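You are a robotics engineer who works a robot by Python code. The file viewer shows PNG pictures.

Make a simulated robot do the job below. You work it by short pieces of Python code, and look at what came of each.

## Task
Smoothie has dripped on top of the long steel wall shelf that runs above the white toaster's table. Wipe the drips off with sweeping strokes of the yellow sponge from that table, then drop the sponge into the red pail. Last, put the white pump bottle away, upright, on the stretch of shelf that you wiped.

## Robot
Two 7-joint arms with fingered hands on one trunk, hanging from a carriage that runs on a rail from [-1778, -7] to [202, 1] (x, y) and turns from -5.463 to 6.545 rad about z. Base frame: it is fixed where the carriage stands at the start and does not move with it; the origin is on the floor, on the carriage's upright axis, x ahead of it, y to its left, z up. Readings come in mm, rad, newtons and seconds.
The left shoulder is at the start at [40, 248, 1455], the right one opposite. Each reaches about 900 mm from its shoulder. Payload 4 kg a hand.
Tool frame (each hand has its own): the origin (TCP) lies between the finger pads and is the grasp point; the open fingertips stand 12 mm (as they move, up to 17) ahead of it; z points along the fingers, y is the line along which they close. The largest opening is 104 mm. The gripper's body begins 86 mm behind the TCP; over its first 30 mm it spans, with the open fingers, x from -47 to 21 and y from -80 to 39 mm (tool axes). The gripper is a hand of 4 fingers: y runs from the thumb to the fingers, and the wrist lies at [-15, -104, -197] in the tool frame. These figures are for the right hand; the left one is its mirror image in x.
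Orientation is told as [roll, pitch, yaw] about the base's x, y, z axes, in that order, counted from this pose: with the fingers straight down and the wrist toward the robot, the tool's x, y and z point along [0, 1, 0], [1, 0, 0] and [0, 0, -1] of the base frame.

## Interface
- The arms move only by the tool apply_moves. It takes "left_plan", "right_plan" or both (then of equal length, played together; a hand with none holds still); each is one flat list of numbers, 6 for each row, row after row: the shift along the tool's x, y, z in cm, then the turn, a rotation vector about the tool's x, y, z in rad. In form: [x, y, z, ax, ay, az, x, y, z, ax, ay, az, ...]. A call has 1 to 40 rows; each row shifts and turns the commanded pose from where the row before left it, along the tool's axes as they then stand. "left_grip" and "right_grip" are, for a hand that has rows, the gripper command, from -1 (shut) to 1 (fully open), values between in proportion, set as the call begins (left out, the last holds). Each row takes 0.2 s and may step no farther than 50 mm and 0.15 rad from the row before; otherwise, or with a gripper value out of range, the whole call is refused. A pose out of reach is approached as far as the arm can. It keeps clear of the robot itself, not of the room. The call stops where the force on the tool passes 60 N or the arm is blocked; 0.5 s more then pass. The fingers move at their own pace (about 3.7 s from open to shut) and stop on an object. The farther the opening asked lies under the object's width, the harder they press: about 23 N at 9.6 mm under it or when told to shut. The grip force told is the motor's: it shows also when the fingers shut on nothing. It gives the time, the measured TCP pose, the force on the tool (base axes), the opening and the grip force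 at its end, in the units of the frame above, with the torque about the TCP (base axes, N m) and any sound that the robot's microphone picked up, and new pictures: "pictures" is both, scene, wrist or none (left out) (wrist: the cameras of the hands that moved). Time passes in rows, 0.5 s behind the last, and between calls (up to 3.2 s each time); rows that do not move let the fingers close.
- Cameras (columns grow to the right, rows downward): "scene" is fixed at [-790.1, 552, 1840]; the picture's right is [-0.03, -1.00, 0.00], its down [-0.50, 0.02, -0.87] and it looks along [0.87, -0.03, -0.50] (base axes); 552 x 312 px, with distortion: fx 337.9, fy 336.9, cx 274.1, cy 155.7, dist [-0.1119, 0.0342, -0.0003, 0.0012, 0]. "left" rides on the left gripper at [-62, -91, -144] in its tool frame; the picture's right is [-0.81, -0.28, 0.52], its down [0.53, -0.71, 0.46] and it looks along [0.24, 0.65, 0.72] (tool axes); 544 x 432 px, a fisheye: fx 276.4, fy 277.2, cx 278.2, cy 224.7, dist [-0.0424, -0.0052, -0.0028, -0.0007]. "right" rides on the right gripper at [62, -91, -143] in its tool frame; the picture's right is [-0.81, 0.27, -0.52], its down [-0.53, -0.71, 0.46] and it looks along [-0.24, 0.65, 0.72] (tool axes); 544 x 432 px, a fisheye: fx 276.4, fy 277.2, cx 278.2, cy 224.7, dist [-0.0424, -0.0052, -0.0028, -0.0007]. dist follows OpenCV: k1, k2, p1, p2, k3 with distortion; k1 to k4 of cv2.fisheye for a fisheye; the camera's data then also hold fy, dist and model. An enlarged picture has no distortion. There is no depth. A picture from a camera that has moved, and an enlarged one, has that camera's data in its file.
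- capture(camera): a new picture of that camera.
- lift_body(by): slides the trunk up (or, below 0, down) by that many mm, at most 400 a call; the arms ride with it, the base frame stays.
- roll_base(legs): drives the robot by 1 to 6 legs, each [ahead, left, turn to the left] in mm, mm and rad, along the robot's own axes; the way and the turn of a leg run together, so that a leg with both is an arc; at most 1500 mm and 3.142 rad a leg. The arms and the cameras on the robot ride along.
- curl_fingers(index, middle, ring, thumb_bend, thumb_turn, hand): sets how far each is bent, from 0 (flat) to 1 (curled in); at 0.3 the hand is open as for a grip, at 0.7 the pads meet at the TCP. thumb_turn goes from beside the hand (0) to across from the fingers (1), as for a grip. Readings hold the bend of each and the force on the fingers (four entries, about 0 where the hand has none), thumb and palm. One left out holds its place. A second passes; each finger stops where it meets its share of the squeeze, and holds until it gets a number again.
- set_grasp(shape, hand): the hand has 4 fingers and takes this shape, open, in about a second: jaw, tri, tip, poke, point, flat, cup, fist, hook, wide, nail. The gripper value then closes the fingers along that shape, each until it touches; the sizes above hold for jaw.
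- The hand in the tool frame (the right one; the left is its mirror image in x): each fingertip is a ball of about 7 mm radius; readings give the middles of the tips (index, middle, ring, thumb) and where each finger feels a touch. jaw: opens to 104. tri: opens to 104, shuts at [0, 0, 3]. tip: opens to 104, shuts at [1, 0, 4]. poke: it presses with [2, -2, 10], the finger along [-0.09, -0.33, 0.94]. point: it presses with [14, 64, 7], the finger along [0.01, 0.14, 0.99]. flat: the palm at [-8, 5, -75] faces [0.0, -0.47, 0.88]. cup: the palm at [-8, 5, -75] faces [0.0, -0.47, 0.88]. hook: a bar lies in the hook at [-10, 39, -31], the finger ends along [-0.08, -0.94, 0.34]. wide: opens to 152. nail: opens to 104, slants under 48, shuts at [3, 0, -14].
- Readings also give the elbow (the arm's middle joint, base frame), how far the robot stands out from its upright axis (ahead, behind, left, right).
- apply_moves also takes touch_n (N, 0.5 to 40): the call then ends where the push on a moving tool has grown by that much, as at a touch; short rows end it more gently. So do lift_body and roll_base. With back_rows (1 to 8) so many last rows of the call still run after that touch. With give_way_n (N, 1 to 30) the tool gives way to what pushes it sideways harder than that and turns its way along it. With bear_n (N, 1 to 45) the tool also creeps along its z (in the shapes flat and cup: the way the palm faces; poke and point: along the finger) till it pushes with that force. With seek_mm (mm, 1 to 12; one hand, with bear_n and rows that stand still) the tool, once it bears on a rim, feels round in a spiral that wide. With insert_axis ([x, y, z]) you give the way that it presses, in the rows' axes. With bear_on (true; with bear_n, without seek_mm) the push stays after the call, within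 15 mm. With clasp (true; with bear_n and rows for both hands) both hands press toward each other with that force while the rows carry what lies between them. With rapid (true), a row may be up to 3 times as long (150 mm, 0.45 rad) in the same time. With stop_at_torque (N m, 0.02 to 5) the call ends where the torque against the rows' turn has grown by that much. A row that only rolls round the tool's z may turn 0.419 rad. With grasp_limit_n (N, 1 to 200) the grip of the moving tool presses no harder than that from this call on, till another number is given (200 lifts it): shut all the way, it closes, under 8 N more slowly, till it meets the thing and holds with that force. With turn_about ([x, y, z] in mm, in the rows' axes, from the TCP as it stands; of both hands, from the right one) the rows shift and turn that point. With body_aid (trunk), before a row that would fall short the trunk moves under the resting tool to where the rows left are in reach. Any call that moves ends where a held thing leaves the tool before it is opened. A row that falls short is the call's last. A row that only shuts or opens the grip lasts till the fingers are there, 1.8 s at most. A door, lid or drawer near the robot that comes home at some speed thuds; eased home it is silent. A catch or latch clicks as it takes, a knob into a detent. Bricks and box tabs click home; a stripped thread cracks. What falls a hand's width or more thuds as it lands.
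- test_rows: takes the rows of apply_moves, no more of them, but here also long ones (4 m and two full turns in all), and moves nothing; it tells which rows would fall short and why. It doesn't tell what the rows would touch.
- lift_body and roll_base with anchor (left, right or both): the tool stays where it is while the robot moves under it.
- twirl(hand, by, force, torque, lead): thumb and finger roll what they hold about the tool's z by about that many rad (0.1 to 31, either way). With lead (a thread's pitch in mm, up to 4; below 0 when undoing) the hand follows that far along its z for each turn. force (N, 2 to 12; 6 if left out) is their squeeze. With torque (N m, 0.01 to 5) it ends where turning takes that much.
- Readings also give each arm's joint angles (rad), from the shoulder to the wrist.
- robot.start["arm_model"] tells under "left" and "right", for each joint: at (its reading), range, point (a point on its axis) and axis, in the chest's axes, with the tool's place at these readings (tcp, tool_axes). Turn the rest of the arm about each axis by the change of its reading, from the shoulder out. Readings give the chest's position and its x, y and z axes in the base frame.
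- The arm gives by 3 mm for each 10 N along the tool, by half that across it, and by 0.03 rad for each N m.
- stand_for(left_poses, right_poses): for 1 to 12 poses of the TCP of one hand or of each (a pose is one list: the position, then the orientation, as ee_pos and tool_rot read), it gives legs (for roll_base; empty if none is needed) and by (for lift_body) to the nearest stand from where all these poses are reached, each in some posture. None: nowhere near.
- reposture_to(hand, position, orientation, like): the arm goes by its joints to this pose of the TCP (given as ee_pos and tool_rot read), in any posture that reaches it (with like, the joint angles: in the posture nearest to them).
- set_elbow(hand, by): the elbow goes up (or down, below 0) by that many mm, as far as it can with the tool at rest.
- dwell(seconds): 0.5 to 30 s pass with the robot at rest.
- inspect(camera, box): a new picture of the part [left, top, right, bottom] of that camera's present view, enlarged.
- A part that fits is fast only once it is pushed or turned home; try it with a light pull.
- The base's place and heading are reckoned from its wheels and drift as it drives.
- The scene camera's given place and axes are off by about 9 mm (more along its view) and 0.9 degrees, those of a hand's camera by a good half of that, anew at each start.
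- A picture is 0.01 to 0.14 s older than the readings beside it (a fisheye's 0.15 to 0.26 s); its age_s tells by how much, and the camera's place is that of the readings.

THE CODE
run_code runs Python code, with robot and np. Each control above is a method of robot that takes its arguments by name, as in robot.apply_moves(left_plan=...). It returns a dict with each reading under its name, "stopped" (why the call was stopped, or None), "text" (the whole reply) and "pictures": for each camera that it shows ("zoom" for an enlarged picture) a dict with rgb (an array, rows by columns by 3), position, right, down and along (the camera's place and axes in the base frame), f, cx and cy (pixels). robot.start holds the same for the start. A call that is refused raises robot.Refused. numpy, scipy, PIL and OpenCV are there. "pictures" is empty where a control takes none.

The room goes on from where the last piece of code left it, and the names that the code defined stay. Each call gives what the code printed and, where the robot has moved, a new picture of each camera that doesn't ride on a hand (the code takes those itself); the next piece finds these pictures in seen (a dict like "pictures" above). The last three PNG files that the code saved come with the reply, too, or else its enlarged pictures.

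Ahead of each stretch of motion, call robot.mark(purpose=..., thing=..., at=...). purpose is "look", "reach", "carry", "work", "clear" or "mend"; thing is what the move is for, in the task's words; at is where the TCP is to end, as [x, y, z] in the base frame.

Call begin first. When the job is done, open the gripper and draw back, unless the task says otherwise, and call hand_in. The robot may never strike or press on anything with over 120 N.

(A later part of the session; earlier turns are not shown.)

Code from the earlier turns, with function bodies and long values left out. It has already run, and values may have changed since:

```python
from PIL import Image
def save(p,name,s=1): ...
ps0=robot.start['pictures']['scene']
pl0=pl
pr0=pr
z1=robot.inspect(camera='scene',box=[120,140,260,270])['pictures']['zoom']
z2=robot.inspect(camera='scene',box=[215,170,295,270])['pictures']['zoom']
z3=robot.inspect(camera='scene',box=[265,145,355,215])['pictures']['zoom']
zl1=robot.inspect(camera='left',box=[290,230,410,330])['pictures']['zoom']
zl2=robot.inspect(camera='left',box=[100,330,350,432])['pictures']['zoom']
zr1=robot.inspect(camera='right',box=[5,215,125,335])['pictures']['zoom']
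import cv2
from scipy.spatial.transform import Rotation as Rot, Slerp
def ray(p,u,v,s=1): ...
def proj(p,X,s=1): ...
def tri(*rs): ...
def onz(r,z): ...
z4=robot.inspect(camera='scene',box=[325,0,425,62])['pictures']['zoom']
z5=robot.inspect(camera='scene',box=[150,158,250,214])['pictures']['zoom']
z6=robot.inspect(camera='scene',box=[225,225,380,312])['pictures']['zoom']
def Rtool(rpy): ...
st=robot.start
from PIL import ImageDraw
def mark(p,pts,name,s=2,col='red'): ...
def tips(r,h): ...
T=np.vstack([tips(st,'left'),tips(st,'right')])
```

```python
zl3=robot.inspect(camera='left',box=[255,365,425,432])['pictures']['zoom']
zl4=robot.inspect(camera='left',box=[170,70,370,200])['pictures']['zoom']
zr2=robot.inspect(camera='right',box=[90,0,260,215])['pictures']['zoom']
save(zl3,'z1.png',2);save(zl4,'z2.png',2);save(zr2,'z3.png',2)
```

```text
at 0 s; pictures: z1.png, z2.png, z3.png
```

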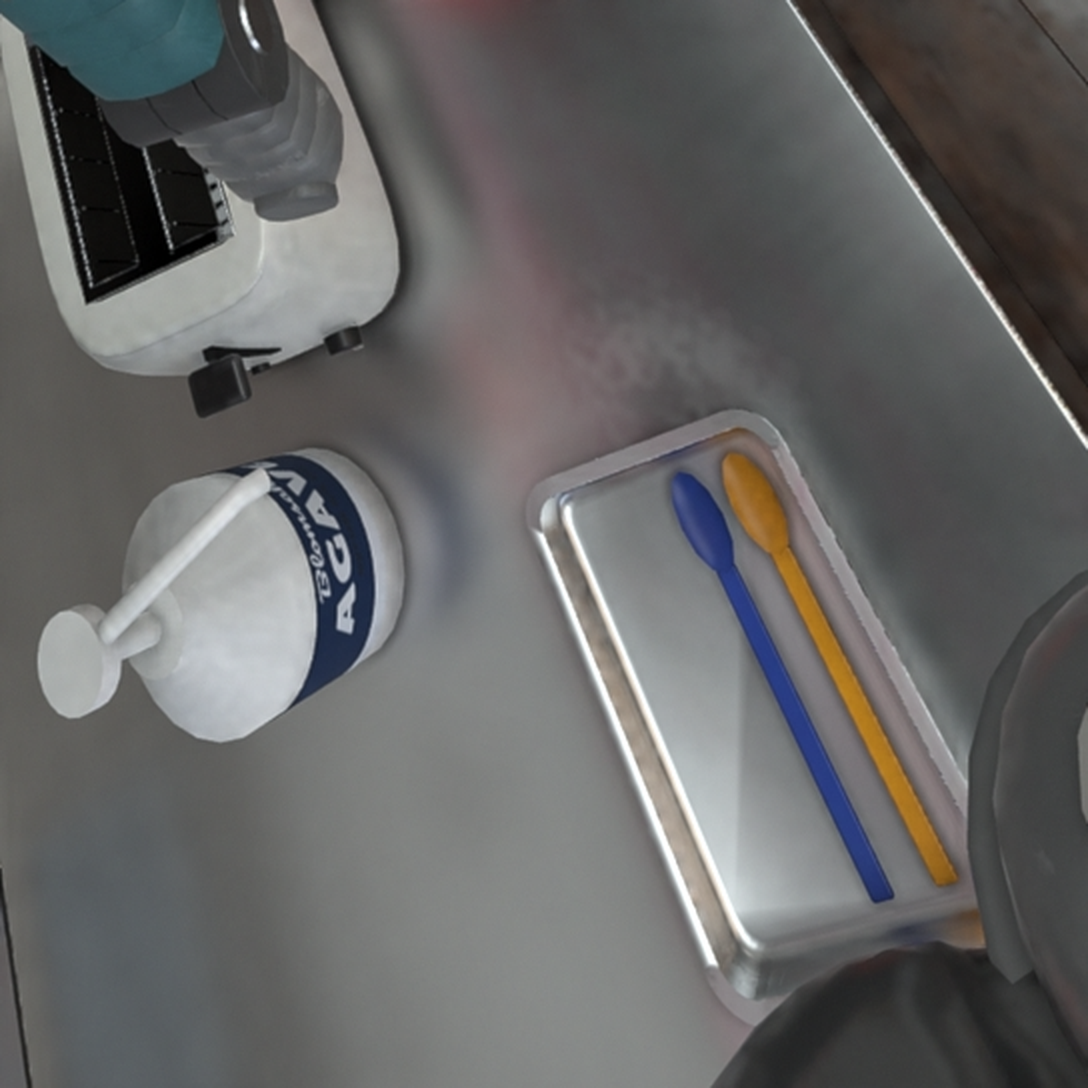

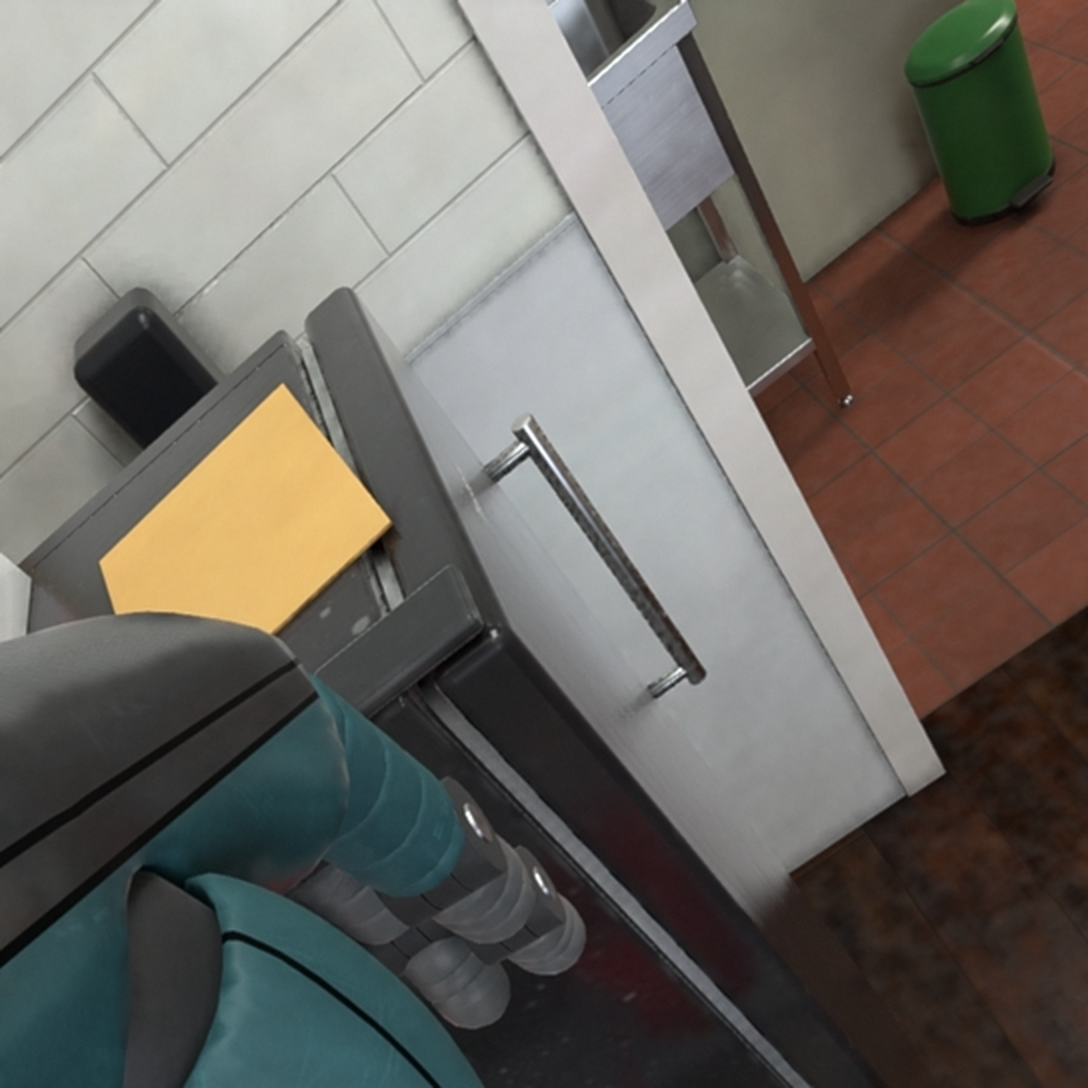

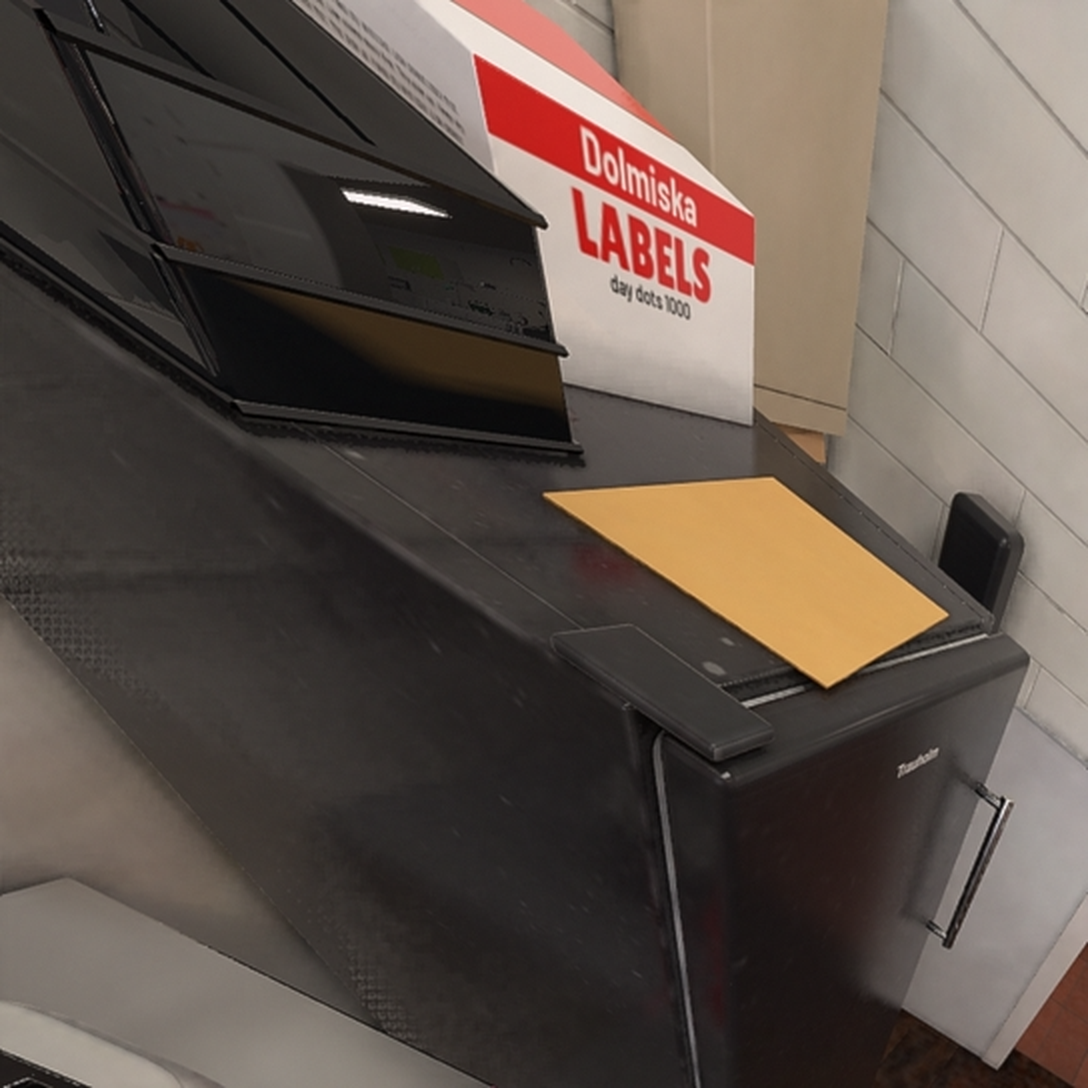

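```python
from scipy.optimize import least_squares
# observations: name -> list of (cam, picture, u, v, scale)
obs={}
def add(n,*o): obs.setdefault(n,[]).extend(o)
add('tcorner',('s',z3,744,272,2),('l',zl1,640,178,2),('r',zr1,713,129,2))
for n,a,b,c in [('sp_fi',(638,337),(583,442),(578,167)),('sp_fo',(756,327),(712,353),(640,182)),('sp_no',(808,434),(870,543),(579,272)),('sp_ni',(684,444),(727,638),(509,256))]:
    add(n,('s',z3,*a,2),('l',zl1,*b,2),('r',zr1,*c,2))
add('box_low',('s',z1,806,93,2),('l',zl2,689,699,2))
add('box_tfn',('s',ps0,599,273,2.5),('l',zl2,414,809,2))
add('box_tbn',('s',ps0,408,280,2.5),('l',zl2,90,934,2))
add('box_tbf',('s',ps0,430,243,2.5),('l',zl2,171,581,2))
add('box_tff',('s',ps0,604,237,2.5),('l',zl2,435,433,2))
add('spoon_b',('s',z6,574,223,2),('l',zl3,725,570,2))
add('spoon_o',('s',z6,631,222,2),('l',zl3,781,551,2))
add('pumptop',('s',z2,479,105,2),('l',zl3,70,664,2))
add('lever',('s',z2,564,195,2),('l',zl3,217,392,2))
add('knob',('s',z2,619,336,2),('l',zl3,346,347,2))
add('env1',('l',zl4,283,384,2),('r',zr2,948,615,2))
add('env2',('l',zl4,392,523,2),('r',zr2,827,687,2))
add('env3',('l',zl4,100,563,2),('r',zr2,774,477,2),('s',ps0,646,121,2.5))
add('doorfoot',('l',zl4,945,772,2),('r',zr2,998,1071,2))
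add('panel',('l',zl4,576,213,2),('r',pr0,587,163,2))
add('sinkfoot',('l',zl4,846,402,2),('r',pr0,586,302,2))
add('fr_screw',('l',zl4,491,633,2),('r',zr2,726,776,2))
add('bin',('l',zl4,958,33,2),('s',ps0,956,234,2.5))
known=[('s',z4,u,v,2,X) for (u,v),X in zip([(273,479),(223,483),(175,470),(334,559),(747,475),(787,477),(826,466),(864,537)],T)]
known+=[('l',pl0,844,110,2,T[7])]
CI={'s':0,'l':1,'r':2}
def corr(c,p,cal):
    k=CI[c]*6
    C=np.stack([p['right'],p['down'],p['along']],1)
    C2=C@Rot.from_rotvec(cal[k:k+3]).as_matrix()
    q=dict(p);q['right'],q['down'],q['along']=C2.T;q['position']=p['position']+C@cal[k+3:k+6]
    return q
def camray(p,u,v,s):
    o,d=ray(p,u,v,s);C=np.stack([p['right'],p['down'],p['along']],1)
    return o,C,np.linalg.solve(C,d)
def BA(extra=None):
    names=list(obs)
    pre=[(i,CI[c]*6,*camray(p,u,v,s),max(0.0012,1.5/s/p['f'])) for i,n in enumerate(names) for c,p,u,v,s in obs[n]]
    prek=[(X,CI[c]*6,*camray(p,u,v,s)) for c,p,u,v,s,X in known]
    X0=np.array([tri(*[ray(p,u,v,s) for c,p,u,v,s in obs[n]])[0] for n in names])
    def res(x):
        cal=x[:18];P=x[18:].reshape(-1,3);r=[]
        Rs={k:Rot.from_rotvec(cal[k:k+3]).as_matrix() for k in (0,6,12)}
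        for i,k,o,C,dc,sg in pre:
            d=C@Rs[k]@dc;w=P[i]-o-C@cal[k+3:k+6];r+=list(np.cross(d,w/np.linalg.norm(w))/sg)
        for X,k,o,C,dc in prek:
            d=C@Rs[k]@dc;w=X-o-C@cal[k+3:k+6];r+=list(np.cross(d,w)/2.)
        r+=list(cal/np.array([.01]*3+[5,5,9]+([.0055]*3+[3,3,4])*2))
        D=dict(zip(names,P))
        r+=[D['doorfoot'][2]/3,(D['sinkfoot'][2]-8)/8]
        for g in (['sp_fi','sp_fo','sp_no','sp_ni'],['box_tfn','box_tbn','box_tbf','box_tff'],['env1','env2','env3']):
            zz=np.array([D[n][2] for n in g]);r+=list((zz-zz.mean())/1.)
        r+=[(D['spoon_b'][2]-D['tcorner'][2]-6)/3]
        if extra: r+=extra(D)
        return np.array(r)
    x0=np.r_[np.zeros(18),X0.ravel()]
    s=least_squares(res,x0,loss='soft_l1',x_scale=np.r_[([.001]*3+[1]*3)*3,np.ones(X0.size)])
    return s.x[:18],dict(zip(names,s.x[18:].reshape(-1,3))),s
cal,D,s=BA()
with np.printoptions(precision=4): print(cal.reshape(3,6),s.cost)
for n in D: print(n,D[n],tri(*[ray(corr(c,p,cal),u,v,s_) for c,p,u,v,s_ in obs[n]])[1])
```

```text
[[-0.0041 -0.0109  0.003  -3.7241 -4.0693 -2.1638]
 [ 0.0032 -0.0037 -0.0011  0.1036  3.1429  3.1423]
 [ 0.0033 -0.0054 -0.0008 -1.6617  0.8336  2.375 ]] 11.738382026863585
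tcorner [615.6 241.3 910.4] [0.2, 0.5, 0.4]
sp_fi [510.1 316.8 940.1] [0.6, 1.3, 0.8]
sp_fo [517.2 255.5 940.1] [2.0, 1.9, 3.4]
sp_no [423.9 244.7 940. ] [0.1, 0.9, 0.9]
sp_ni [417.  306.6 940. ] [1.7, 1.0, 2.5]
box_low [ 123.1  641.2 1304.7] [0.4, 0.4]
box_tfn [ 129.3  638.9 1471.5] [0.3, 0.3]
box_tbn [ 125.5  863.  1471.1] [0.2, 0.2]
box_tbf [ 252.5  867.6 1470.8] [0.1, 0.1]
box_tff [ 256.5  641.2 1471.3] [0.3, 0.3]
spoon_b [ 72.9 426.  916.9] [0.1, 0.1]
spoon_o [ 72.9 395.5 916.8] [0.2, 0.2]
pumptop [ 134.1  643.9 1190.9] [0.3, 0.3]
lever [ 213.1  604.8 1068.2] [0.5, 0.5]
knob [219.9 573.5 949.2] [0.1, 0.1]
env1 [1161.8  408.  1426.5] [0.1, 0.1]
env2 [ 868.6  365.  1426.4] [0.9, 0.9]
env3 [1135.   603.4 1426.3] [2.1, 1.1, 3.0]
doorfoot [1767.6   30.5    0. ] [5.8, 5.8]
panel [1683.6  118.1 1189.9] [0.4, 0.4]
sinkfoot [2935.7 -309.3    7.8] [1.4, 1.4]
fr_screw [ 722.6  338.7 1415. ] [0.3, 0.3]
bin [3018.4 -818.2  479.6] [0.5, 0.5]
at 0 s; pictures: none, as the robot has not moved
```

```python
def cr(c,p,u,v,s=2): return ray(corr(c,p,cal),u,v,s)
def ortho(c,p,z,x0,x1,y0,y1,name=None,k=2,grid=50,pts=None):
    q=corr(c,p,cal) if c else p
    xs=np.arange(x0,x1,1/k);ys=np.arange(y1,y0,-1/k)
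    G=np.stack(list(np.meshgrid(xs,ys))+[np.full((len(ys),len(xs)),z)],-1).reshape(-1,3)
    uv=proj(q,G).reshape(len(ys),len(xs),2).astype(np.float32)
    im=cv2.remap(p['rgb'],uv[...,0],uv[...,1],cv2.INTER_CUBIC)
    im=Image.fromarray(im);d=ImageDraw.Draw(im,'RGBA')
    for x in range(int(np.ceil(x0/grid))*grid,int(x1),grid): d.line([((x-x0)*k,0),((x-x0)*k,im.height)],fill=(0,255,255,80));d.text(((x-x0)*k+2,2),str(x),fill=(255,255,0,255))
    for y in range(int(np.ceil(y0/grid))*grid,int(y1),grid): d.line([(0,(y1-y)*k),(im.width,(y1-y)*k)],fill=(0,255,255,80));d.text((2,(y1-y)*k+2),str(y),fill=(255,255,0,255))
    if pts is not None:
        for P in pts:
            u,v=(P[0]-x0)*k,(y1-P[1])*k;d.ellipse([u-2,v-2,u+2,v+2],fill=(255,0,255,255))
    if name: im.save(name)
    return im
ortho('s',z1,1305,-350,180,580,980,'o1.png')
ortho('l',zl1,940,380,560,200,360,'o2.png',k=5,grid=20)
for z in (1030,1040,1050,1060):
    print(z)
    for c,p,P in (('s',z3,[(273,208),(428,126),(585,208),(430,292),(310,262),(545,152)]),('l',zl1,[(69,590),(275,355),(461,560),(240,773),(120,440),(400,705)])):
        Q=np.array([onz(cr(c,p,*a),z)[:2] for a in P])
        sol=np.linalg.lstsq(np.c_[2*Q,np.ones(len(Q))],(Q**2).sum(1),rcond=None)[0]
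        print('  ',c,sol[:2],np.sqrt(sol[2]+sol[:2]@sol[:2]))
ortho('l',pl0,910,-100,700,200,800,'o3.png',k=1.3)
print('bowl rim'); 
for z in (1360,1380,1400): print(z,[onz(cr('s',z1,*a),z) for a in [(331,395),(595,360),(500,295),(420,465)]])
print('tray',[onz(cr('s',z6,*a),955) for a in [(418,103),(680,98),(737,388),(432,398)]],[onz(cr('l',zl3,*a),955) for a in [(520,490),(760,400)]])
print('table near corner',onz(cr('s',z6,1019,530),910))
```

```text
1030
   s [502.6 430.9] 79.98739659445651
   l [493.1 434.8] 79.18722716633467
1040
   s [486.8 432.4] 79.00548196099881
   l [488.4 432.2] 78.09894293974584
1050
   s [470.9 433.9] 78.02356732754504
   l [483.7 429.6] 77.01065871315348
1060
   s [455.  435.5] 77.04165269409233
   l [478.9 427.1] 75.9223744865632
bowl rim
1360 [array([-233.9,  833.2, 1360. ]), array([-213.4,  716.6, 1360. ]), array([-162.4,  772.6, 1360. ]), array([-280.3,  780.2, 1360. ])]
1380 [array([-256.9,  821.8, 1380. ]), array([-237.2,  709.9, 1380. ]), array([-188.3,  763.6, 1380. ]), array([-301.4,  770.9, 1380. ])]
1400 [array([-279.8,  810.3, 1400. ]), array([-261. ,  703.3, 1400. ]), array([-214.2,  754.7, 1400. ]), array([-322.4,  761.6, 1400. ])]
tray [array([124.5, 505.8, 955. ]), array([123.8, 364.8, 955. ]), array([-65.3, 365.9, 955. ]), array([-66.6, 508.5, 955. ])] [array([130.7, 501.7, 955. ]), array([130.9, 363.3, 955. ])]
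table near corner [-111.3  240.   910. ]
at 0 s; pictures: o1.png, o2.png, o3.png
```

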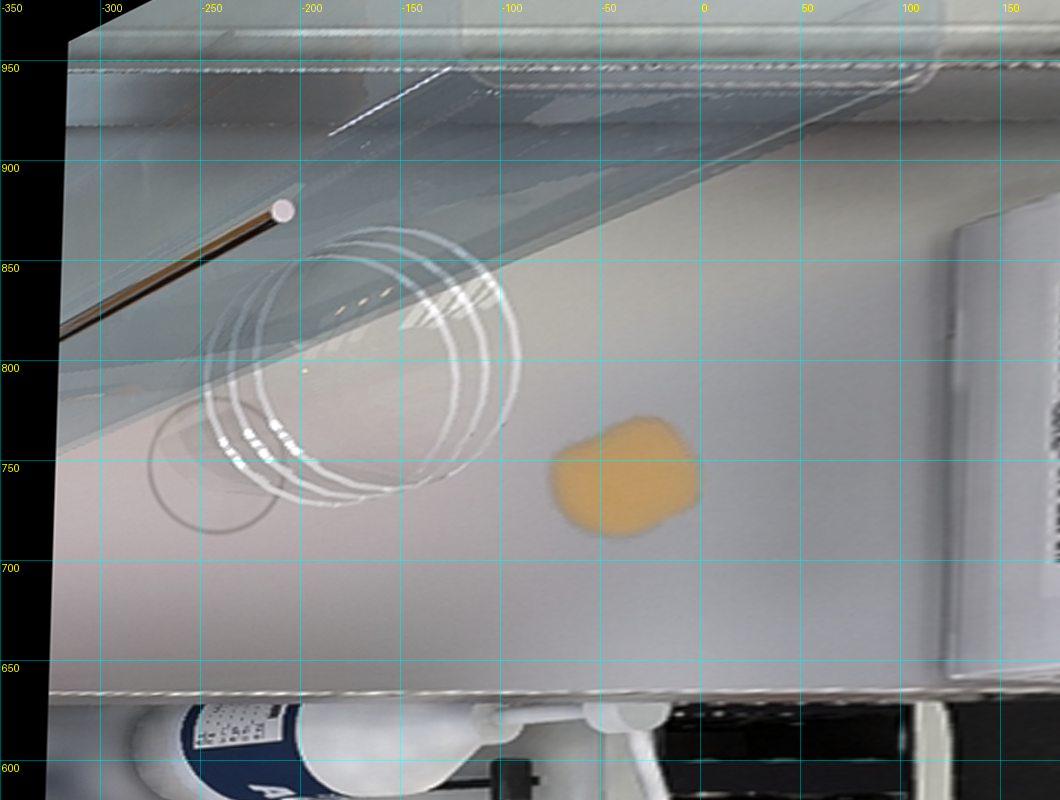

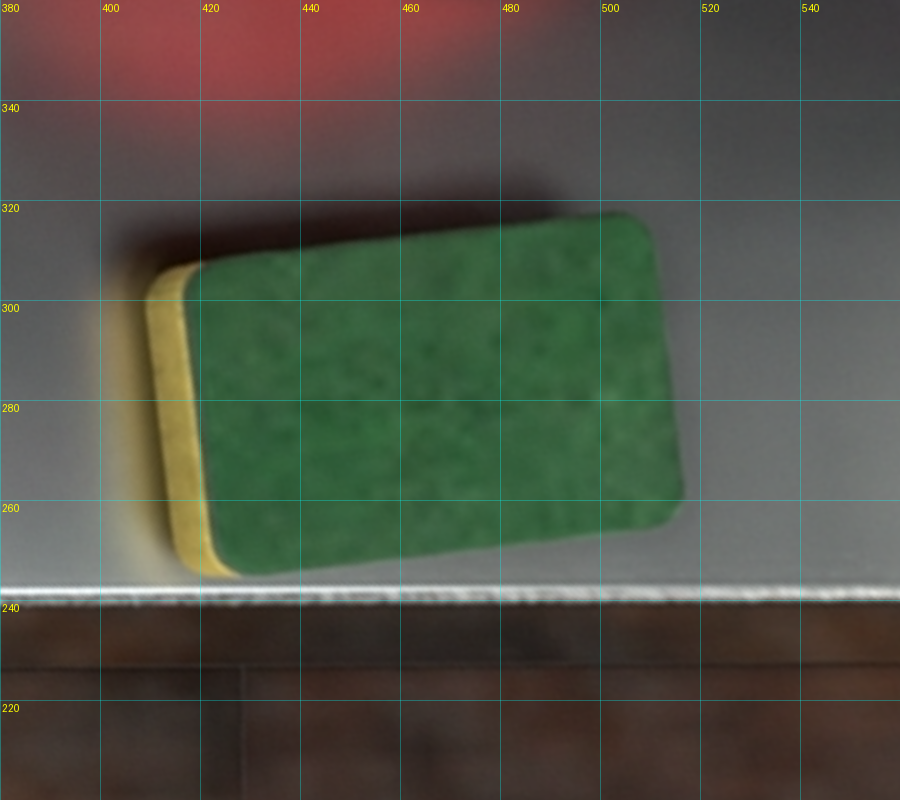

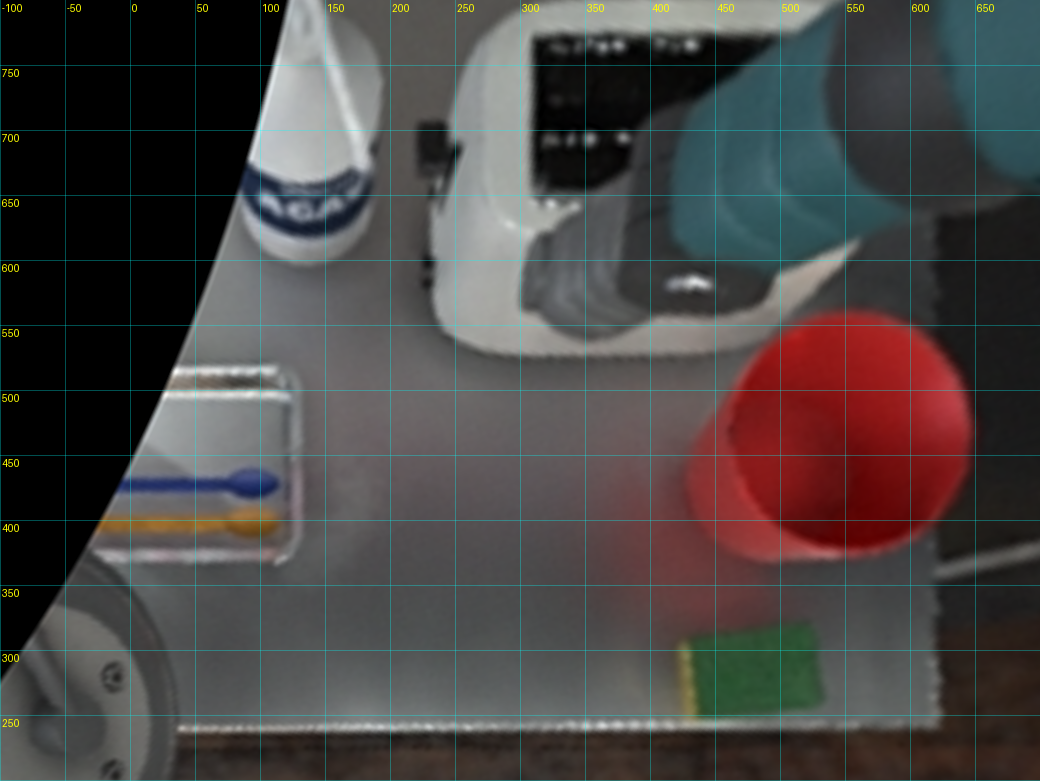

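```python
AM=robot.start['arm_model']
def fk(h,q):
    m=AM[h];R=np.eye(3);t=np.zeros(3);P=[]
    for a,p,q0,qi in zip(m['axis'],m['point'],m['at'],q):
        a=np.array(a);a=a/np.linalg.norm(a);p=np.array(p)
        P.append(R@p+t)
        Ri=Rot.from_rotvec(a*(qi-q0)).as_matrix()
        t=R@(p-Ri@p)+t;R=R@Ri
    return R@np.array(m['tcp'])+t,R@np.array(m['tool_axes']).T,np.array(P)
def Rz(d): return Rot.from_euler('z',d,degrees=True).as_matrix()
def down(az): return Rz(az)@Rtool([0,0,0])
def side(h,az,tilt):
    a,t=np.radians([az,tilt]);z=np.array([np.cos(a)*np.cos(t),np.sin(a)*np.cos(t),-np.sin(t)])
    up=np.array([np.cos(a)*np.sin(t),np.sin(a)*np.sin(t),np.cos(t)])
    x=up if h=='right' else -up
    return np.stack([x,np.cross(z,x),z],1)
def rpy(R): return Rot.from_matrix(R@Rtool([0,0,0]).T).as_euler('xyz')
def torows(p,R,poses):
    rows=[]
    for p2,R2 in poses:
        rows+=list(R.T@(np.array(p2)-p)/10)+list(Rot.from_matrix(R.T@R2).as_rotvec());p,R=np.array(p2,float),R2
    return [float(v) for v in rows]
def hyp(h,poses,x0,hd,dz=0):
    B=Rz(hd);ps=[(B.T@(np.array(p,float)-[x0,0,dz]),B.T@R) for p,R in poses]
    rows=torows(np.array(st[h+'_ee_pos']),Rtool(st[h+'_tool_rot']),ps)
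    return robot.test_rows(**{h+'_plan':rows})
seqA=[([467,275,1090],down(96)),([470,281,928],down(96)),([440,275,1090],down(96)),([60,540,1370],down(85)),([20,742,1325],down(80)),([-120,742,1325],down(80)),([20,742,1325],down(80)),([60,540,1370],down(70)),([489,432,1090],down(30)),([200,480,1120],side('left',55,45)),([84,557,1040],side('left',60,15)),([134,644,1010],side('left',60,15))]
for x0,hd in [(150,60),(100,45),(200,75)]:
    r=hyp('left',seqA,x0,hd);print(x0,hd,r['text'],{k:v for k,v in r.items() if k not in('text',)})
for q4 in (0.035,0.3,0.6,0.9,1.2):
    q=np.array(AM['left']['at']);q[3]=q4;P=fk('left',q)[2];print(q4,np.linalg.norm(P[5]-P[1]))
```

```text
150 60 left hand would fall short: row 1, 2, 3, 4, 9, 10, 11, 12 (row 1: joint 4 at its end (1 is at the shoulder); short by 527.0 mm and 0.454 rad; another posture of the arm reaches the last pose; with body_aid the robot looks for a place from which the rows are in reach)
left fingertips at the last pose, as now bent (base frame): [[554.0, 396.0, 1015.0], [551.0, 397.0, 999.0], [543.0, 398.0, 983.0], [552.0, 279.0, 1010.0]] {'stopped': None, 'left hand would fall short': 'row 1, 2, 3, 4, 9, 10, 11, 12 (row 1: joint 4 at its end (1 is at the shoulder); short by 527.0 mm and 0.454 rad; another posture of the arm reaches the last pose; with body_aid the robot looks for a place from which the rows are in reach)', 'left fingertips at the last pose, as now bent (base frame)': [[554.0, 396.0, 1015.0], [551.0, 397.0, 999.0], [543.0, 398.0, 983.0], [552.0, 279.0, 1010.0]], 'pictures': {}}
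100 45 left hand would fall short: row 1, 2, 3, 4, 5, 9, 10, 11, 12 (row 1: joint 4 at its end (1 is at the shoulder); short by 486.0 mm and 0.646 rad; another posture of the arm reaches the last pose; with body_aid the robot looks for a place from which the rows are in reach)
left fingertips at the last pose, as now bent (base frame): [[469.0, 490.0, 1015.0], [465.0, 490.0, 999.0], [457.0, 489.0, 983.0], [497.0, 376.0, 1010.0]] {'stopped': None, 'left hand would fall short': 'row 1, 2, 3, 4, 5, 9, 10, 11, 12 (row 1: joint 4 at its end (1 is at the shoulder); short by 486.0 mm and 0.646 rad; another posture of the arm reaches the last pose; with body_aid the robot looks for a place from which the rows are in reach)', 'left fingertips at the last pose, as now bent (base frame)': [[469.0, 490.0, 1015.0], [465.0, 490.0, 999.0], [457.0, 489.0, 983.0], [497.0, 376.0, 1010.0]], 'pictures': {}}
200 75 left hand would fall short: row 1, 2, 3, 4, 9, 10, 11, 12 (row 1: joint 4 at its end (1 is at the shoulder); short by 557.0 mm and 0.279 rad; another posture of the arm reaches the last pose; with body_aid the robot looks for a place from which the rows are in reach)
left fingertips at the last pose, as now bent (base frame): [[625.0, 287.0, 1015.0], [622.0, 289.0, 999.0], [614.0, 292.0, 983.0], [592.0, 175.0, 1010.0]] {'stopped': None, 'left hand would fall short': 'row 1, 2, 3, 4, 9, 10, 11, 12 (row 1: joint 4 at its end (1 is at the shoulder); short by 557.0 mm and 0.279 rad; another posture of the arm reaches the last pose; with body_aid the robot looks for a place from which the rows are in reach)', 'left fingertips at the last pose, as now bent (base frame)': [[625.0, 287.0, 1015.0], [622.0, 289.0, 999.0], [614.0, 292.0, 983.0], [592.0, 175.0, 1010.0]], 'pictures': {}}
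0.035 676.9541419835789
0.3 677.5965873610353
0.6 664.019313669778
0.9 635.5554946206385
1.2 592.848068397074
at 0 s; pictures: scene
```

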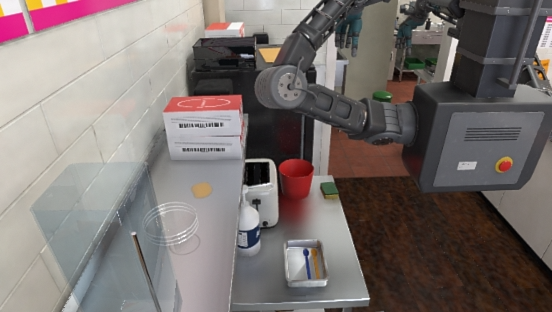

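```python
def _rot(a,t):
    K=np.array([[0,-a[2],a[1]],[a[2],0,-a[0]],[-a[1],a[0],0]]);return np.eye(3)+np.sin(t)*K+(1-np.cos(t))*K@K
MM={h:dict(A=[np.array(a)/np.linalg.norm(a) for a in AM[h]['axis']],P=np.array(AM[h]['point']),q0=np.array(AM[h]['at']),lim=np.array(AM[h]['range'])) for h in AM}
def fk(h,q,jac=False):
    m=MM[h];R=np.eye(3);t=np.zeros(3);P=[];A=[]
    for a,p,d in zip(m['A'],m['P'],q-m['q0']):
        P.append(R@p+t);A.append(R@a);Ri=_rot(a,d);t=R@(p-Ri@p)+t;R=R@Ri
    X=R@np.array(AM[h]['tcp'])+t;Rt=R@np.array(AM[h]['tool_axes']).T;P=np.array(P);A=np.array(A)
    if jac: return X,Rt,np.vstack([np.cross(A,X-P).T/300,A.T])
    return X,Rt,P
def ik(h,p,R,q,it=60,center=0.0):
    lim=MM[h]['lim'];q=np.array(q,float);mid=lim.mean(1);hw=(lim[:,1]-lim[:,0])/2
    for i in range(it):
        X,Rt,J=fk(h,q,True);e=np.r_[(p-X)/300,Rot.from_matrix(R@Rt.T).as_rotvec()]
        Ji=J.T@np.linalg.inv(J@J.T+1e-3*np.eye(6));dq=Ji@e
        if center and i<it-6:
            n=np.linalg.svd(J)[2][-1];dq+=-center*n*(n@(((q-mid)/hw)**3/hw))
        dq*=min(1,0.4/max(1e-9,np.abs(dq).max()));q=np.clip(q+dq,lim[:,0],lim[:,1])
    return q,np.linalg.norm(e)
def body(p,R,x0,hd,zc=1455): B=Rz(hd);return B.T@(np.array(p,float)-[x0,0,zc]),B.T@R
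rng=np.random.default_rng(0)
def allik(h,p,R,x0,hd,zc=1455,n=10):
    pb,Rb=body(p,R,x0,hd,zc);lim=MM[h]['lim'];out=[]
    for i in range(n):
        q,e=ik(h,pb,Rb,rng.uniform(lim[:,0],lim[:,1])*0.7,80,0.8)
        if e<2e-3 and not any(np.abs(q-o).max()<0.5 for o in out): out.append(q)
    for q in out:
        el=Rz(hd)@fk(h,q)[2][3]+[x0,0,zc]
        print('   ',np.array2string(q,precision=2),'margin %.2f'%np.min([q-lim[:,0],lim[:,1]-q]),'elbow',el)
    return out
seqB=[([467,270,1090],down(96)),([461,281,928],down(96)),([440,270,1090],down(96)),([60,540,1370],down(90)),([50,757,1325],down(90)),([-125,757,1325],down(90)),([50,742,1325],down(90)),([60,540,1370],down(90)),([489,432,1090],down(90))]
for x0,hd in [(-130,90),(-60,105),(-150,80)]:
    print(x0,hd,hyp('right',seqB,x0,hd)['text'])
for i in (1,5,8):
    print('right',seqB[i][0]);allik('right',*seqB[i],-130,90)
for i in (1,5,8,11):
    print('left',seqA[i][0]);allik('left',*seqA[i],150,60)
print('left bottle B');allik('left',[134,644,1010],side('left',60,15),150,90)
print('left place B');allik('left',[-38,742,1405],side('left',65,15),150,90)
for az in (60,75,90,110):
    print('right bottle',az);allik('right',[134,644,1010],side('right',az,15),-130,90)
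```

```text
-130 90 right hand would fall short: row 1, 9 (row 1: joint 4 at its end (1 is at the shoulder); short by 445.0 mm and 0.052 rad; another posture of the arm reaches the last pose; with body_aid the robot looks for a place from which the rows are in reach)
right fingertips at the last pose, as now bent (base frame): [[490.0, -613.0, 1087.0], [491.0, -630.0, 1086.0], [491.0, -647.0, 1090.0], [373.0, -619.0, 1087.0]]
-60 105 right hand would fall short: row 1, 2, 3, 4 (row 1: joint 4 at its end (1 is at the shoulder); short by 560.0 mm and 0.087 rad; another posture of the arm reaches the last pose; with body_aid the robot looks for a place from which the rows are in reach)
right fingertips at the last pose, as now bent (base frame): [[333.0, -652.0, 1086.0], [330.0, -668.0, 1085.0], [325.0, -685.0, 1089.0], [218.0, -627.0, 1087.0]]
-150 80 right hand would fall short: row 1, 2, 5, 6, 7, 8, 9 (row 1: joint 7 at its end (1 is at the shoulder); short by 129.0 mm and 0.052 rad; another posture of the arm reaches the last pose; with body_aid the robot looks for a place from which the rows are in reach)
right fingertips at the last pose, as now bent (base frame): [[593.0, -538.0, 1087.0], [597.0, -555.0, 1086.0], [600.0, -572.0, 1090.0], [478.0, -565.0, 1088.0]]
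right [461, 281, 928]
    [-0.49  0.36  0.76  1.61  1.1  -1.05 -0.95] margin 0.66 elbow [ 253.5  -79.4 1183.5]
    [-0.55  0.42  0.71  1.61 -1.98  0.98  2.23] margin 0.60 elbow [ 269.8  -89.9 1197.4]
    [ 0.07  1.65 -1.26  1.61 -1.9  -0.28 -2.88] margin 0.12 elbow [ 444.1   49.7 1450.8]
right [-125, 757, 1325]
    [ 1.57 -0.01 -1.27  0.69  0.92 -1.26  0.71] margin 0.39 elbow [  84.4  364.  1463.3]
    [ 1.72  0.   -1.69  0.69 -1.82  1.13 -2.37] margin 0.40 elbow [  88.   361.3 1500.7]
right [489, 432, 1090]
    [-0.26  0.78  0.58  1.63  1.05 -1.17 -0.39] margin 0.84 elbow [ 359.5    9.5 1237.9]
    [-0.4   1.99 -0.53  1.63  0.31  0.16  1.63] margin 0.58 elbow [ 421.2  110.4 1552.7]
    [1.87 0.32 2.27 1.63 1.98 1.04 0.96] margin 0.30 elbow [ 244.1  332.2 1525.8]
    [-0.24  0.77  0.59  1.63 -2.11  1.19  2.74] margin 0.26 elbow [ 355.3   12.3 1233. ]
left [470, 281, 928]
    [ 0.39 -0.28 -1.18  1.1  -0.37 -1.65  1.79] margin 0.12 elbow [ 118.8  210.2 1178. ]
left [-120, 742, 1325]
    [ 2.12 -0.08  1.92  1.67  1.7   1.02  1.79] margin 0.33 elbow [  93.3  406.7 1615.1]
    [ 0.81  1.64 -0.67  1.67  1.36 -1.11  0.45] margin 0.84 elbow [-319.   334.2 1473.9]
left [489, 432, 1090]
    [ 0.98  0.27 -1.32  1.57  0.58 -1.14  0.77] margin 0.67 elbow [  39.5  422.9 1283.8]
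    [ 1.41  0.27 -1.83  1.57 -2.33  0.89 -2.03] margin 0.53 elbow [  62.3  460.8 1396. ]
left [134, 644, 1010]
    [-0.13  0.27 -0.3   1.6   1.92  0.94 -0.09] margin 0.67 elbow [-118.4  187.4 1138.7]
left bottle B
    [ 0.32  0.03 -0.79  1.13  1.9   0.83 -0.05] margin 0.43 elbow [ -85.4  162.8 1153.4]
    [ 0.79  0.21 -1.64  1.13 -0.61 -1.2  -2.86] margin 0.14 elbow [-134.4  269.6 1226.6]
left place B
    [ 0.71  0.22 -0.38  1.72 -0.29 -1.16  2.02] margin 0.62 elbow [-156.9  270.1 1231.8]
right bottle 60
    [ 0.53 -0.18 -0.29  0.67  1.75  1.46  0.17] margin 0.22 elbow [  52.4  226.2 1195.7]
    [ 0.83  0.08 -1.44  0.67 -0.21 -1.72 -2.72] margin 0.29 elbow [ 113.5  282.8 1237.6]
    [ 1.09  0.01 -2.22  0.66 -2.55  1.67  0.67] margin 0.31 elbow [  96.9  318.9 1287.7]
right bottle 75
    [ 0.32 -0.02 -0.4   1.04  1.83  1.25  0.02] margin 0.38 elbow [  99.5  168.8 1156.2]
right bottle 90
    [ 0.2   0.12 -0.42  1.25  1.89  1.   -0.06] margin 0.52 elbow [ 144.5  130.2 1142.9]
right bottle 110
    [ 0.06  0.16 -0.23  1.37 -1.27 -0.5   2.96] margin 0.04 elbow [ 163.4   89.8 1136.1]
    [ 0.09  0.25 -0.35  1.37  1.93  0.58 -0.13] margin 0.65 elbow [ 189.1   97.2 1142. ]
    [ 0.11 -0.37  0.4   1.37  0.22  0.02  0.81] margin 0.04 elbow [  13.6  101.  1152.4]
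    [ 0.1  -0.36  0.39  1.37 -2.49 -0.02 -2.75] margin 0.05 elbow [  16.2   99.9 1151.3]
at 0 s; pictures: scene
```

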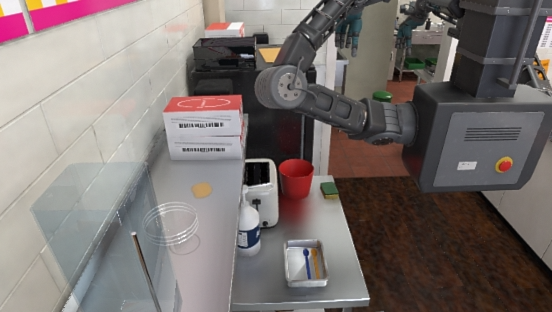

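```python
from scipy.interpolate import PchipInterpolator, CubicSpline
from scipy.spatial.transform import RotationSpline
def path(p0,R0,way,step=35,astep=0.11,ease=True,n=None):
    P=np.array([p0]+[w[0] for w in way],float);Rs=Rot.from_matrix([R0]+[w[1] for w in way])
    seg=np.maximum(np.linalg.norm(np.diff(P,axis=0),axis=1)/step,(Rs[:-1].inv()*Rs[1:]).magnitude()/astep)+1e-6
    t=np.r_[0,np.cumsum(seg)];f=PchipInterpolator(t,P);g=Slerp(t,Rs)
    tt=np.linspace(0,t[-1],600);PP=f(tt);RR=g(tt)
    ds=np.maximum(np.linalg.norm(np.diff(PP,axis=0),axis=1)/step,(RR[:-1].inv()*RR[1:]).magnitude()/astep);S=np.r_[0,np.cumsum(ds)]
    if n is None: n=max(1,int(np.ceil(S[-1]+(1.8 if ease else 0))))
    w=np.ones(n)
    if ease and n>=5: w[[0,-1]]=0.35;w[[1,-2]]=0.75
    elif ease and n>=3: w[[0,-1]]=0.6
    u=np.clip(np.interp(np.cumsum(w)/w.sum()*S[-1],S,tt),0,t[-1])
    return list(zip(f(u),g(u).as_matrix()))
def sim(h,q,poses,x0,hd,zc=1455,center=0.15,every=4):
    lim=MM[h]['lim'];mm=9
    for i,(p,R) in enumerate(poses):
        q,e=ik(h,*body(p,R,x0,hd,zc),q,12,center);m=np.min([q-lim[:,0],lim[:,1]-q]);mm=min(mm,m)
        if i%every==0 or i==len(poses)-1 or e>0.01: print(i,p,np.array2string(q,precision=2),'m %.2f e %.3f'%(m,e),Rz(hd)@fk(h,q)[2][3]+[x0,0,zc])
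    return q
for x0,hd in [(-130,90),(-100,97)]:
    p0=Rz(hd)@np.array(st['right_ee_pos'])+[x0,0,0]
    w=[([150,480,1480],down(93)),([380,400,1320],down(95))]+seqB[:3]+[([330,450,1280],down(92))]+seqB[3:8]+[([330,480,1300],down(90))]+seqB[8:]
    print(x0,hd,hyp('right',w,x0,hd)['text'])
x0,hd=-130,90
p0=Rz(hd)@np.array(st['right_ee_pos'])+[x0,0,0]
q=sim('right',np.array(st['right_joint angles']),path(p0,down(90),w[:4]),x0,hd)
print('joint path to flipped wrist')
qg,e=ik('right',*body([440,300,1180],down(96),x0,hd),[-0.3,0.7,0.6,1.7,1.05,-1.1,-0.5],60,0.5);print(np.array2string(qg,precision=2))
for t in np.linspace(0,1,9):
    X,R,P=fk('right',np.array(st['right_joint angles'])*(1-t)+qg*t);print(Rz(hd)@X+[x0,0,1455],Rz(hd)@P[3]+[x0,0,1455])
print('right bottle')
bw=[([125,590,1025],side('right',80,15)),([100,510,1130],side('right',85,15)),([20,520,1380],side('right',100,15)),([0,570,1440],side('right',105,15)),([-38,742,1430],side('right',115,15))]
sim('right',np.array([0.32,-0.02,-0.4,1.04,1.83,1.25,0.02]),path([134,644,1010],side('right',80,15),bw),x0,hd)
print('left bottle')
bw=[([110,590,1025],side('left',60,15)),([60,520,1130],side('left',60,15)),([0,520,1380],side('left',55,15)),([-20,570,1440],side('left',50,15)),([-38,742,1430],side('left',50,15))]
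sim('left',np.array([0.32,0.03,-0.79,1.13,1.9,0.83,-0.05]),path([134,644,1010],side('left',60,15),bw),150,90)
```

```text
-130 90 right hand would fall short: row 2, 3, 4, 5, 6, 13 (row 2: joint 7 at its end (1 is at the shoulder); short by 12.0 mm and 0.0 rad; another posture of the arm reaches the last pose; with body_aid the robot looks for a place from which the rows are in reach)
right fingertips at the last pose, as now bent (base frame): [[490.0, -613.0, 1087.0], [491.0, -630.0, 1086.0], [491.0, -647.0, 1090.0], [373.0, -619.0, 1087.0]]
-100 97 right hand would fall short: row 3, 4, 5, 6, 13 (row 3: joint 7 at its end (1 is at the shoulder); short by 276.0 mm and 0.017 rad; another posture of the arm reaches the last pose; with body_aid the robot looks for a place from which the rows are in reach)
right fingertips at the last pose, as now bent (base frame): [[416.0, -639.0, 1086.0], [415.0, -656.0, 1085.0], [413.0, -673.0, 1089.0], [299.0, -630.0, 1087.0]]
0 [-149.2  500.7 1558.4] [ 2.11  0.29 -1.37  1.53 -1.68  1.73 -1.92] m 0.28 e 0.000 [ 182.3  310.9 1624.5]
4 [ -23.1  496.3 1536.5] [ 2.16  0.68 -1.48  1.81 -1.59  1.63 -2.03] m 0.38 e 0.000 [ 298.3  263.9 1608.9]
8 [ 106.9  485.  1496.4] [ 2.08  1.07 -1.46  2.   -1.61  1.57 -2.25] m 0.44 e 0.000 [ 389.   196.6 1546.9]
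12 [ 230.3  464.1 1442. ] [ 1.89  1.45 -1.36  2.09 -1.63  1.47 -2.55] m 0.42 e 0.000 [ 436.6  104.1 1483. ]
16 [ 337.6  425.3 1367.4] [ 1.62  1.8  -1.29  2.11 -1.57  1.23 -2.88] m 0.12 e 0.000 [ 441.    -5.4 1461.6]
18 [ 379.8  400.1 1320.2] [ 1.5   1.95 -1.34  2.1  -1.52  1.06 -3.  ] m 0.00 e 0.051 [ 431.   -50.9 1468.4]
19 [ 396.4  384.4 1294.8] [ 1.48  2.01 -1.4   2.1  -1.5   0.98 -3.  ] m 0.00 e 0.130 [ 424.7  -70.1 1469.9]
20 [ 411.1  366.1 1270. ] [ 1.51  2.07 -1.49  2.11 -1.49  0.93 -3.  ] m 0.00 e 0.211 [ 417.7  -88.2 1465.5]
21 [ 424.4  346.8 1245.2] [ 1.57  2.13 -1.61  2.1  -1.5   0.9  -3.  ] m 0.00 e 0.294 [ 410.2 -105.  1453.8]
22 [ 436.4  327.4 1219.7] [ 1.65  2.18 -1.72  2.09 -1.51  0.89 -3.  ] m 0.00 e 0.378 [ 401.6 -120.2 1437. ]
23 [ 447.1  308.7 1193.2] [ 1.72  2.23 -1.82  2.07 -1.53  0.88 -3.  ] m 0.00 e 0.463 [ 392.4 -133.  1420.7]
24 [ 456.1  291.8 1164.9] [ 1.78  2.28 -1.91  2.04 -1.53  0.86 -3.  ] m 0.00 e 0.548 [ 383.9 -142.5 1406.2]
25 [ 463.   278.2 1134.4] [ 1.82  2.31 -2.    2.   -1.54  0.83 -3.  ] m 0.00 e 0.628 [ 377.6 -147.6 1393.5]
26 [ 466.7  270.6 1101.4] [ 1.86  2.31 -2.1   1.95 -1.55  0.78 -3.  ] m 0.00 e 0.692 [ 375.4 -146.9 1383.1]
27 [ 467.   270.  1067.3] [ 1.9   2.29 -2.2   1.9  -1.55  0.71 -3.  ] m 0.00 e 0.732 [ 378.2 -139.8 1375.3]
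28 [ 466.7  270.6 1033.1] [ 1.95  2.27 -2.31  1.83 -1.56  0.65 -3.  ] m 0.00 e 0.774 [ 380.8 -130.7 1364.6]
29 [465.8 272.1 999. ] [ 2.03  2.26 -2.43  1.76 -1.56  0.6  -3.  ] m 0.00 e 0.820 [ 381.6 -120.3 1349.3]
30 [464.1 275.3 965. ] [ 2.14  2.26 -2.55  1.68 -1.56  0.57 -3.  ] m 0.00 e 0.871 [ 380.1 -108.5 1329.9]
31 [462.1 278.9 939.7] [ 2.29  2.32 -2.57  1.59 -1.57  0.64 -3.  ] m 0.00 e 0.988 [ 366.8 -100.8 1298. ]
32 [461. 281. 928.] [ 2.35  2.36 -2.57  1.54 -1.58  0.67 -3.  ] m 0.00 e 1.042 [ 359.2  -96.4 1283.1]
joint path to flipped wrist
[-0.55  0.57  1.05  2.1   1.2  -1.5  -0.46]
[-162.   499.3 1559.3] [ 167.8  319.8 1614.7]
[-262.6  419.5 1576.4] [ 184.2  351.7 1524. ]
[-230.6  404.3 1701.3] [ 202.5  353.7 1427.7]
[ -65.9  499.4 1777.5] [ 222.2  324.9 1335.7]
[ 151.9  617.6 1704.4] [ 242.5  267.9 1257.9]
[ 333.5  656.3 1519.2] [ 262.6  188.6 1203.3]
[ 435.2  589.6 1327.8] [ 281.8   96.  1178.7]
[ 462.   455.3 1208.3] [ 299.4    1.6 1186.8]
[ 440.  300. 1180.] [ 314.9  -83.  1226. ]
right bottle
0 [ 132.3  632.3 1011.6] [ 0.23  0.03 -0.42  1.18  1.85  1.19 -0.03] m 0.44 e 0.000 [ 117.   142.3 1145.5]
4 [ 111.5  530.2 1078.9] [-0.1   0.12 -0.46  1.76  1.86  1.28 -0.27] m 0.52 e 0.000 [ 142.6   35.4 1130. ]
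8 [  77.7  510.8 1205.8] [-0.12  0.12 -0.51  2.14  1.97  1.33 -0.65] m 0.37 e 0.000 [ 141.9   28.8 1130.1]
12 [  35.1  516.2 1334.8] [ 0.1   0.01 -0.56  2.32  2.1   1.46 -1.05] m 0.19 e 0.000 [ 106.7   97.2 1134.3]
16 [  -1.   573.2 1440. ] [ 0.47 -0.1  -0.49  2.2   2.34  1.56 -1.29] m 0.31 e 0.000 [  73.   210.4 1180.9]
20 [ -31.8  705.4 1434.4] [ 0.71 -0.04 -0.43  1.77  2.6   1.31 -1.16] m 0.26 e 0.000 [  92.8  273.2 1228.7]
22 [ -38.  742. 1430.] [ 0.79 -0.02 -0.43  1.62  2.66  1.23 -1.12] m 0.20 e 0.000 [  97.6  289.3 1246.1]
left bottle
0 [ 129.6  633.1 1011.3] [ 0.29  0.05 -0.79  1.19  1.91  0.83 -0.07] m 0.45 e 0.000 [ -93.   152.3 1149.1]
4 [  80.8  539.5 1075. ] [-0.    0.28 -0.75  1.78  2.04  0.93 -0.34] m 0.68 e 0.000 [-166.5   62.  1137.1]
8 [  40.5  520.  1200.1] [-0.03  0.41 -0.64  2.2   2.36  1.05 -0.69] m 0.31 e 0.000 [-210.9   55.1 1149.5]
12 [  12.1  520.  1332.5] [ 0.14  0.43 -0.49  2.45  2.75  1.28 -1.01] m 0.06 e 0.000 [-221.9  109.2 1161.5]
14 [  -4.9  524.4 1397.3] [ 0.24  0.29 -0.32  2.5   2.86  1.38 -1.29] m 0.00 e 0.100 [-181.9  142.8 1157.3]
15 [ -12.8  542.9 1424.4] [ 0.29  0.04 -0.19  2.45  2.86  1.39 -1.58] m 0.00 e 0.170 [-106.3  162.1 1152.9]
16 [ -20.2  571.  1440. ] [ 0.37 -0.21 -0.04  2.36  2.86  1.36 -1.87] m 0.00 e 0.205 [ -28.3  182.6 1170.4]
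17 [ -26.4  604.3 1439.9] [ 0.44 -0.34  0.05  2.25  2.86  1.3  -2.  ] m 0.00 e 0.192 [   7.   197.4 1189.8]
18 [ -31.3  637.8 1439. ] [ 0.51 -0.39  0.13  2.13  2.86  1.24 -2.08] m 0.00 e 0.190 [  22.1  214.2 1207.3]
19 [ -34.9  671.4 1437.3] [ 0.59 -0.4   0.2   2.01  2.86  1.18 -2.12] m 0.00 e 0.190 [  23.   232.3 1221.5]
20 [ -37.1  705.  1434.4] [ 0.66 -0.4   0.25  1.89  2.86  1.12 -2.15] m 0.00 e 0.207 [  21.3  249.5 1235.9]
21 [ -37.9  730.3 1431.6] [ 0.72 -0.4   0.3   1.79  2.86  1.06 -2.17] m 0.00 e 0.213 [  20.1  261.9 1247.7]
22 [ -38.  742. 1430.] [ 0.75 -0.4   0.32  1.74  2.86  1.04 -2.18] m 0.00 e 0.218 [  19.5  267.7 1253.7]
at 0 s; pictures: scene
```

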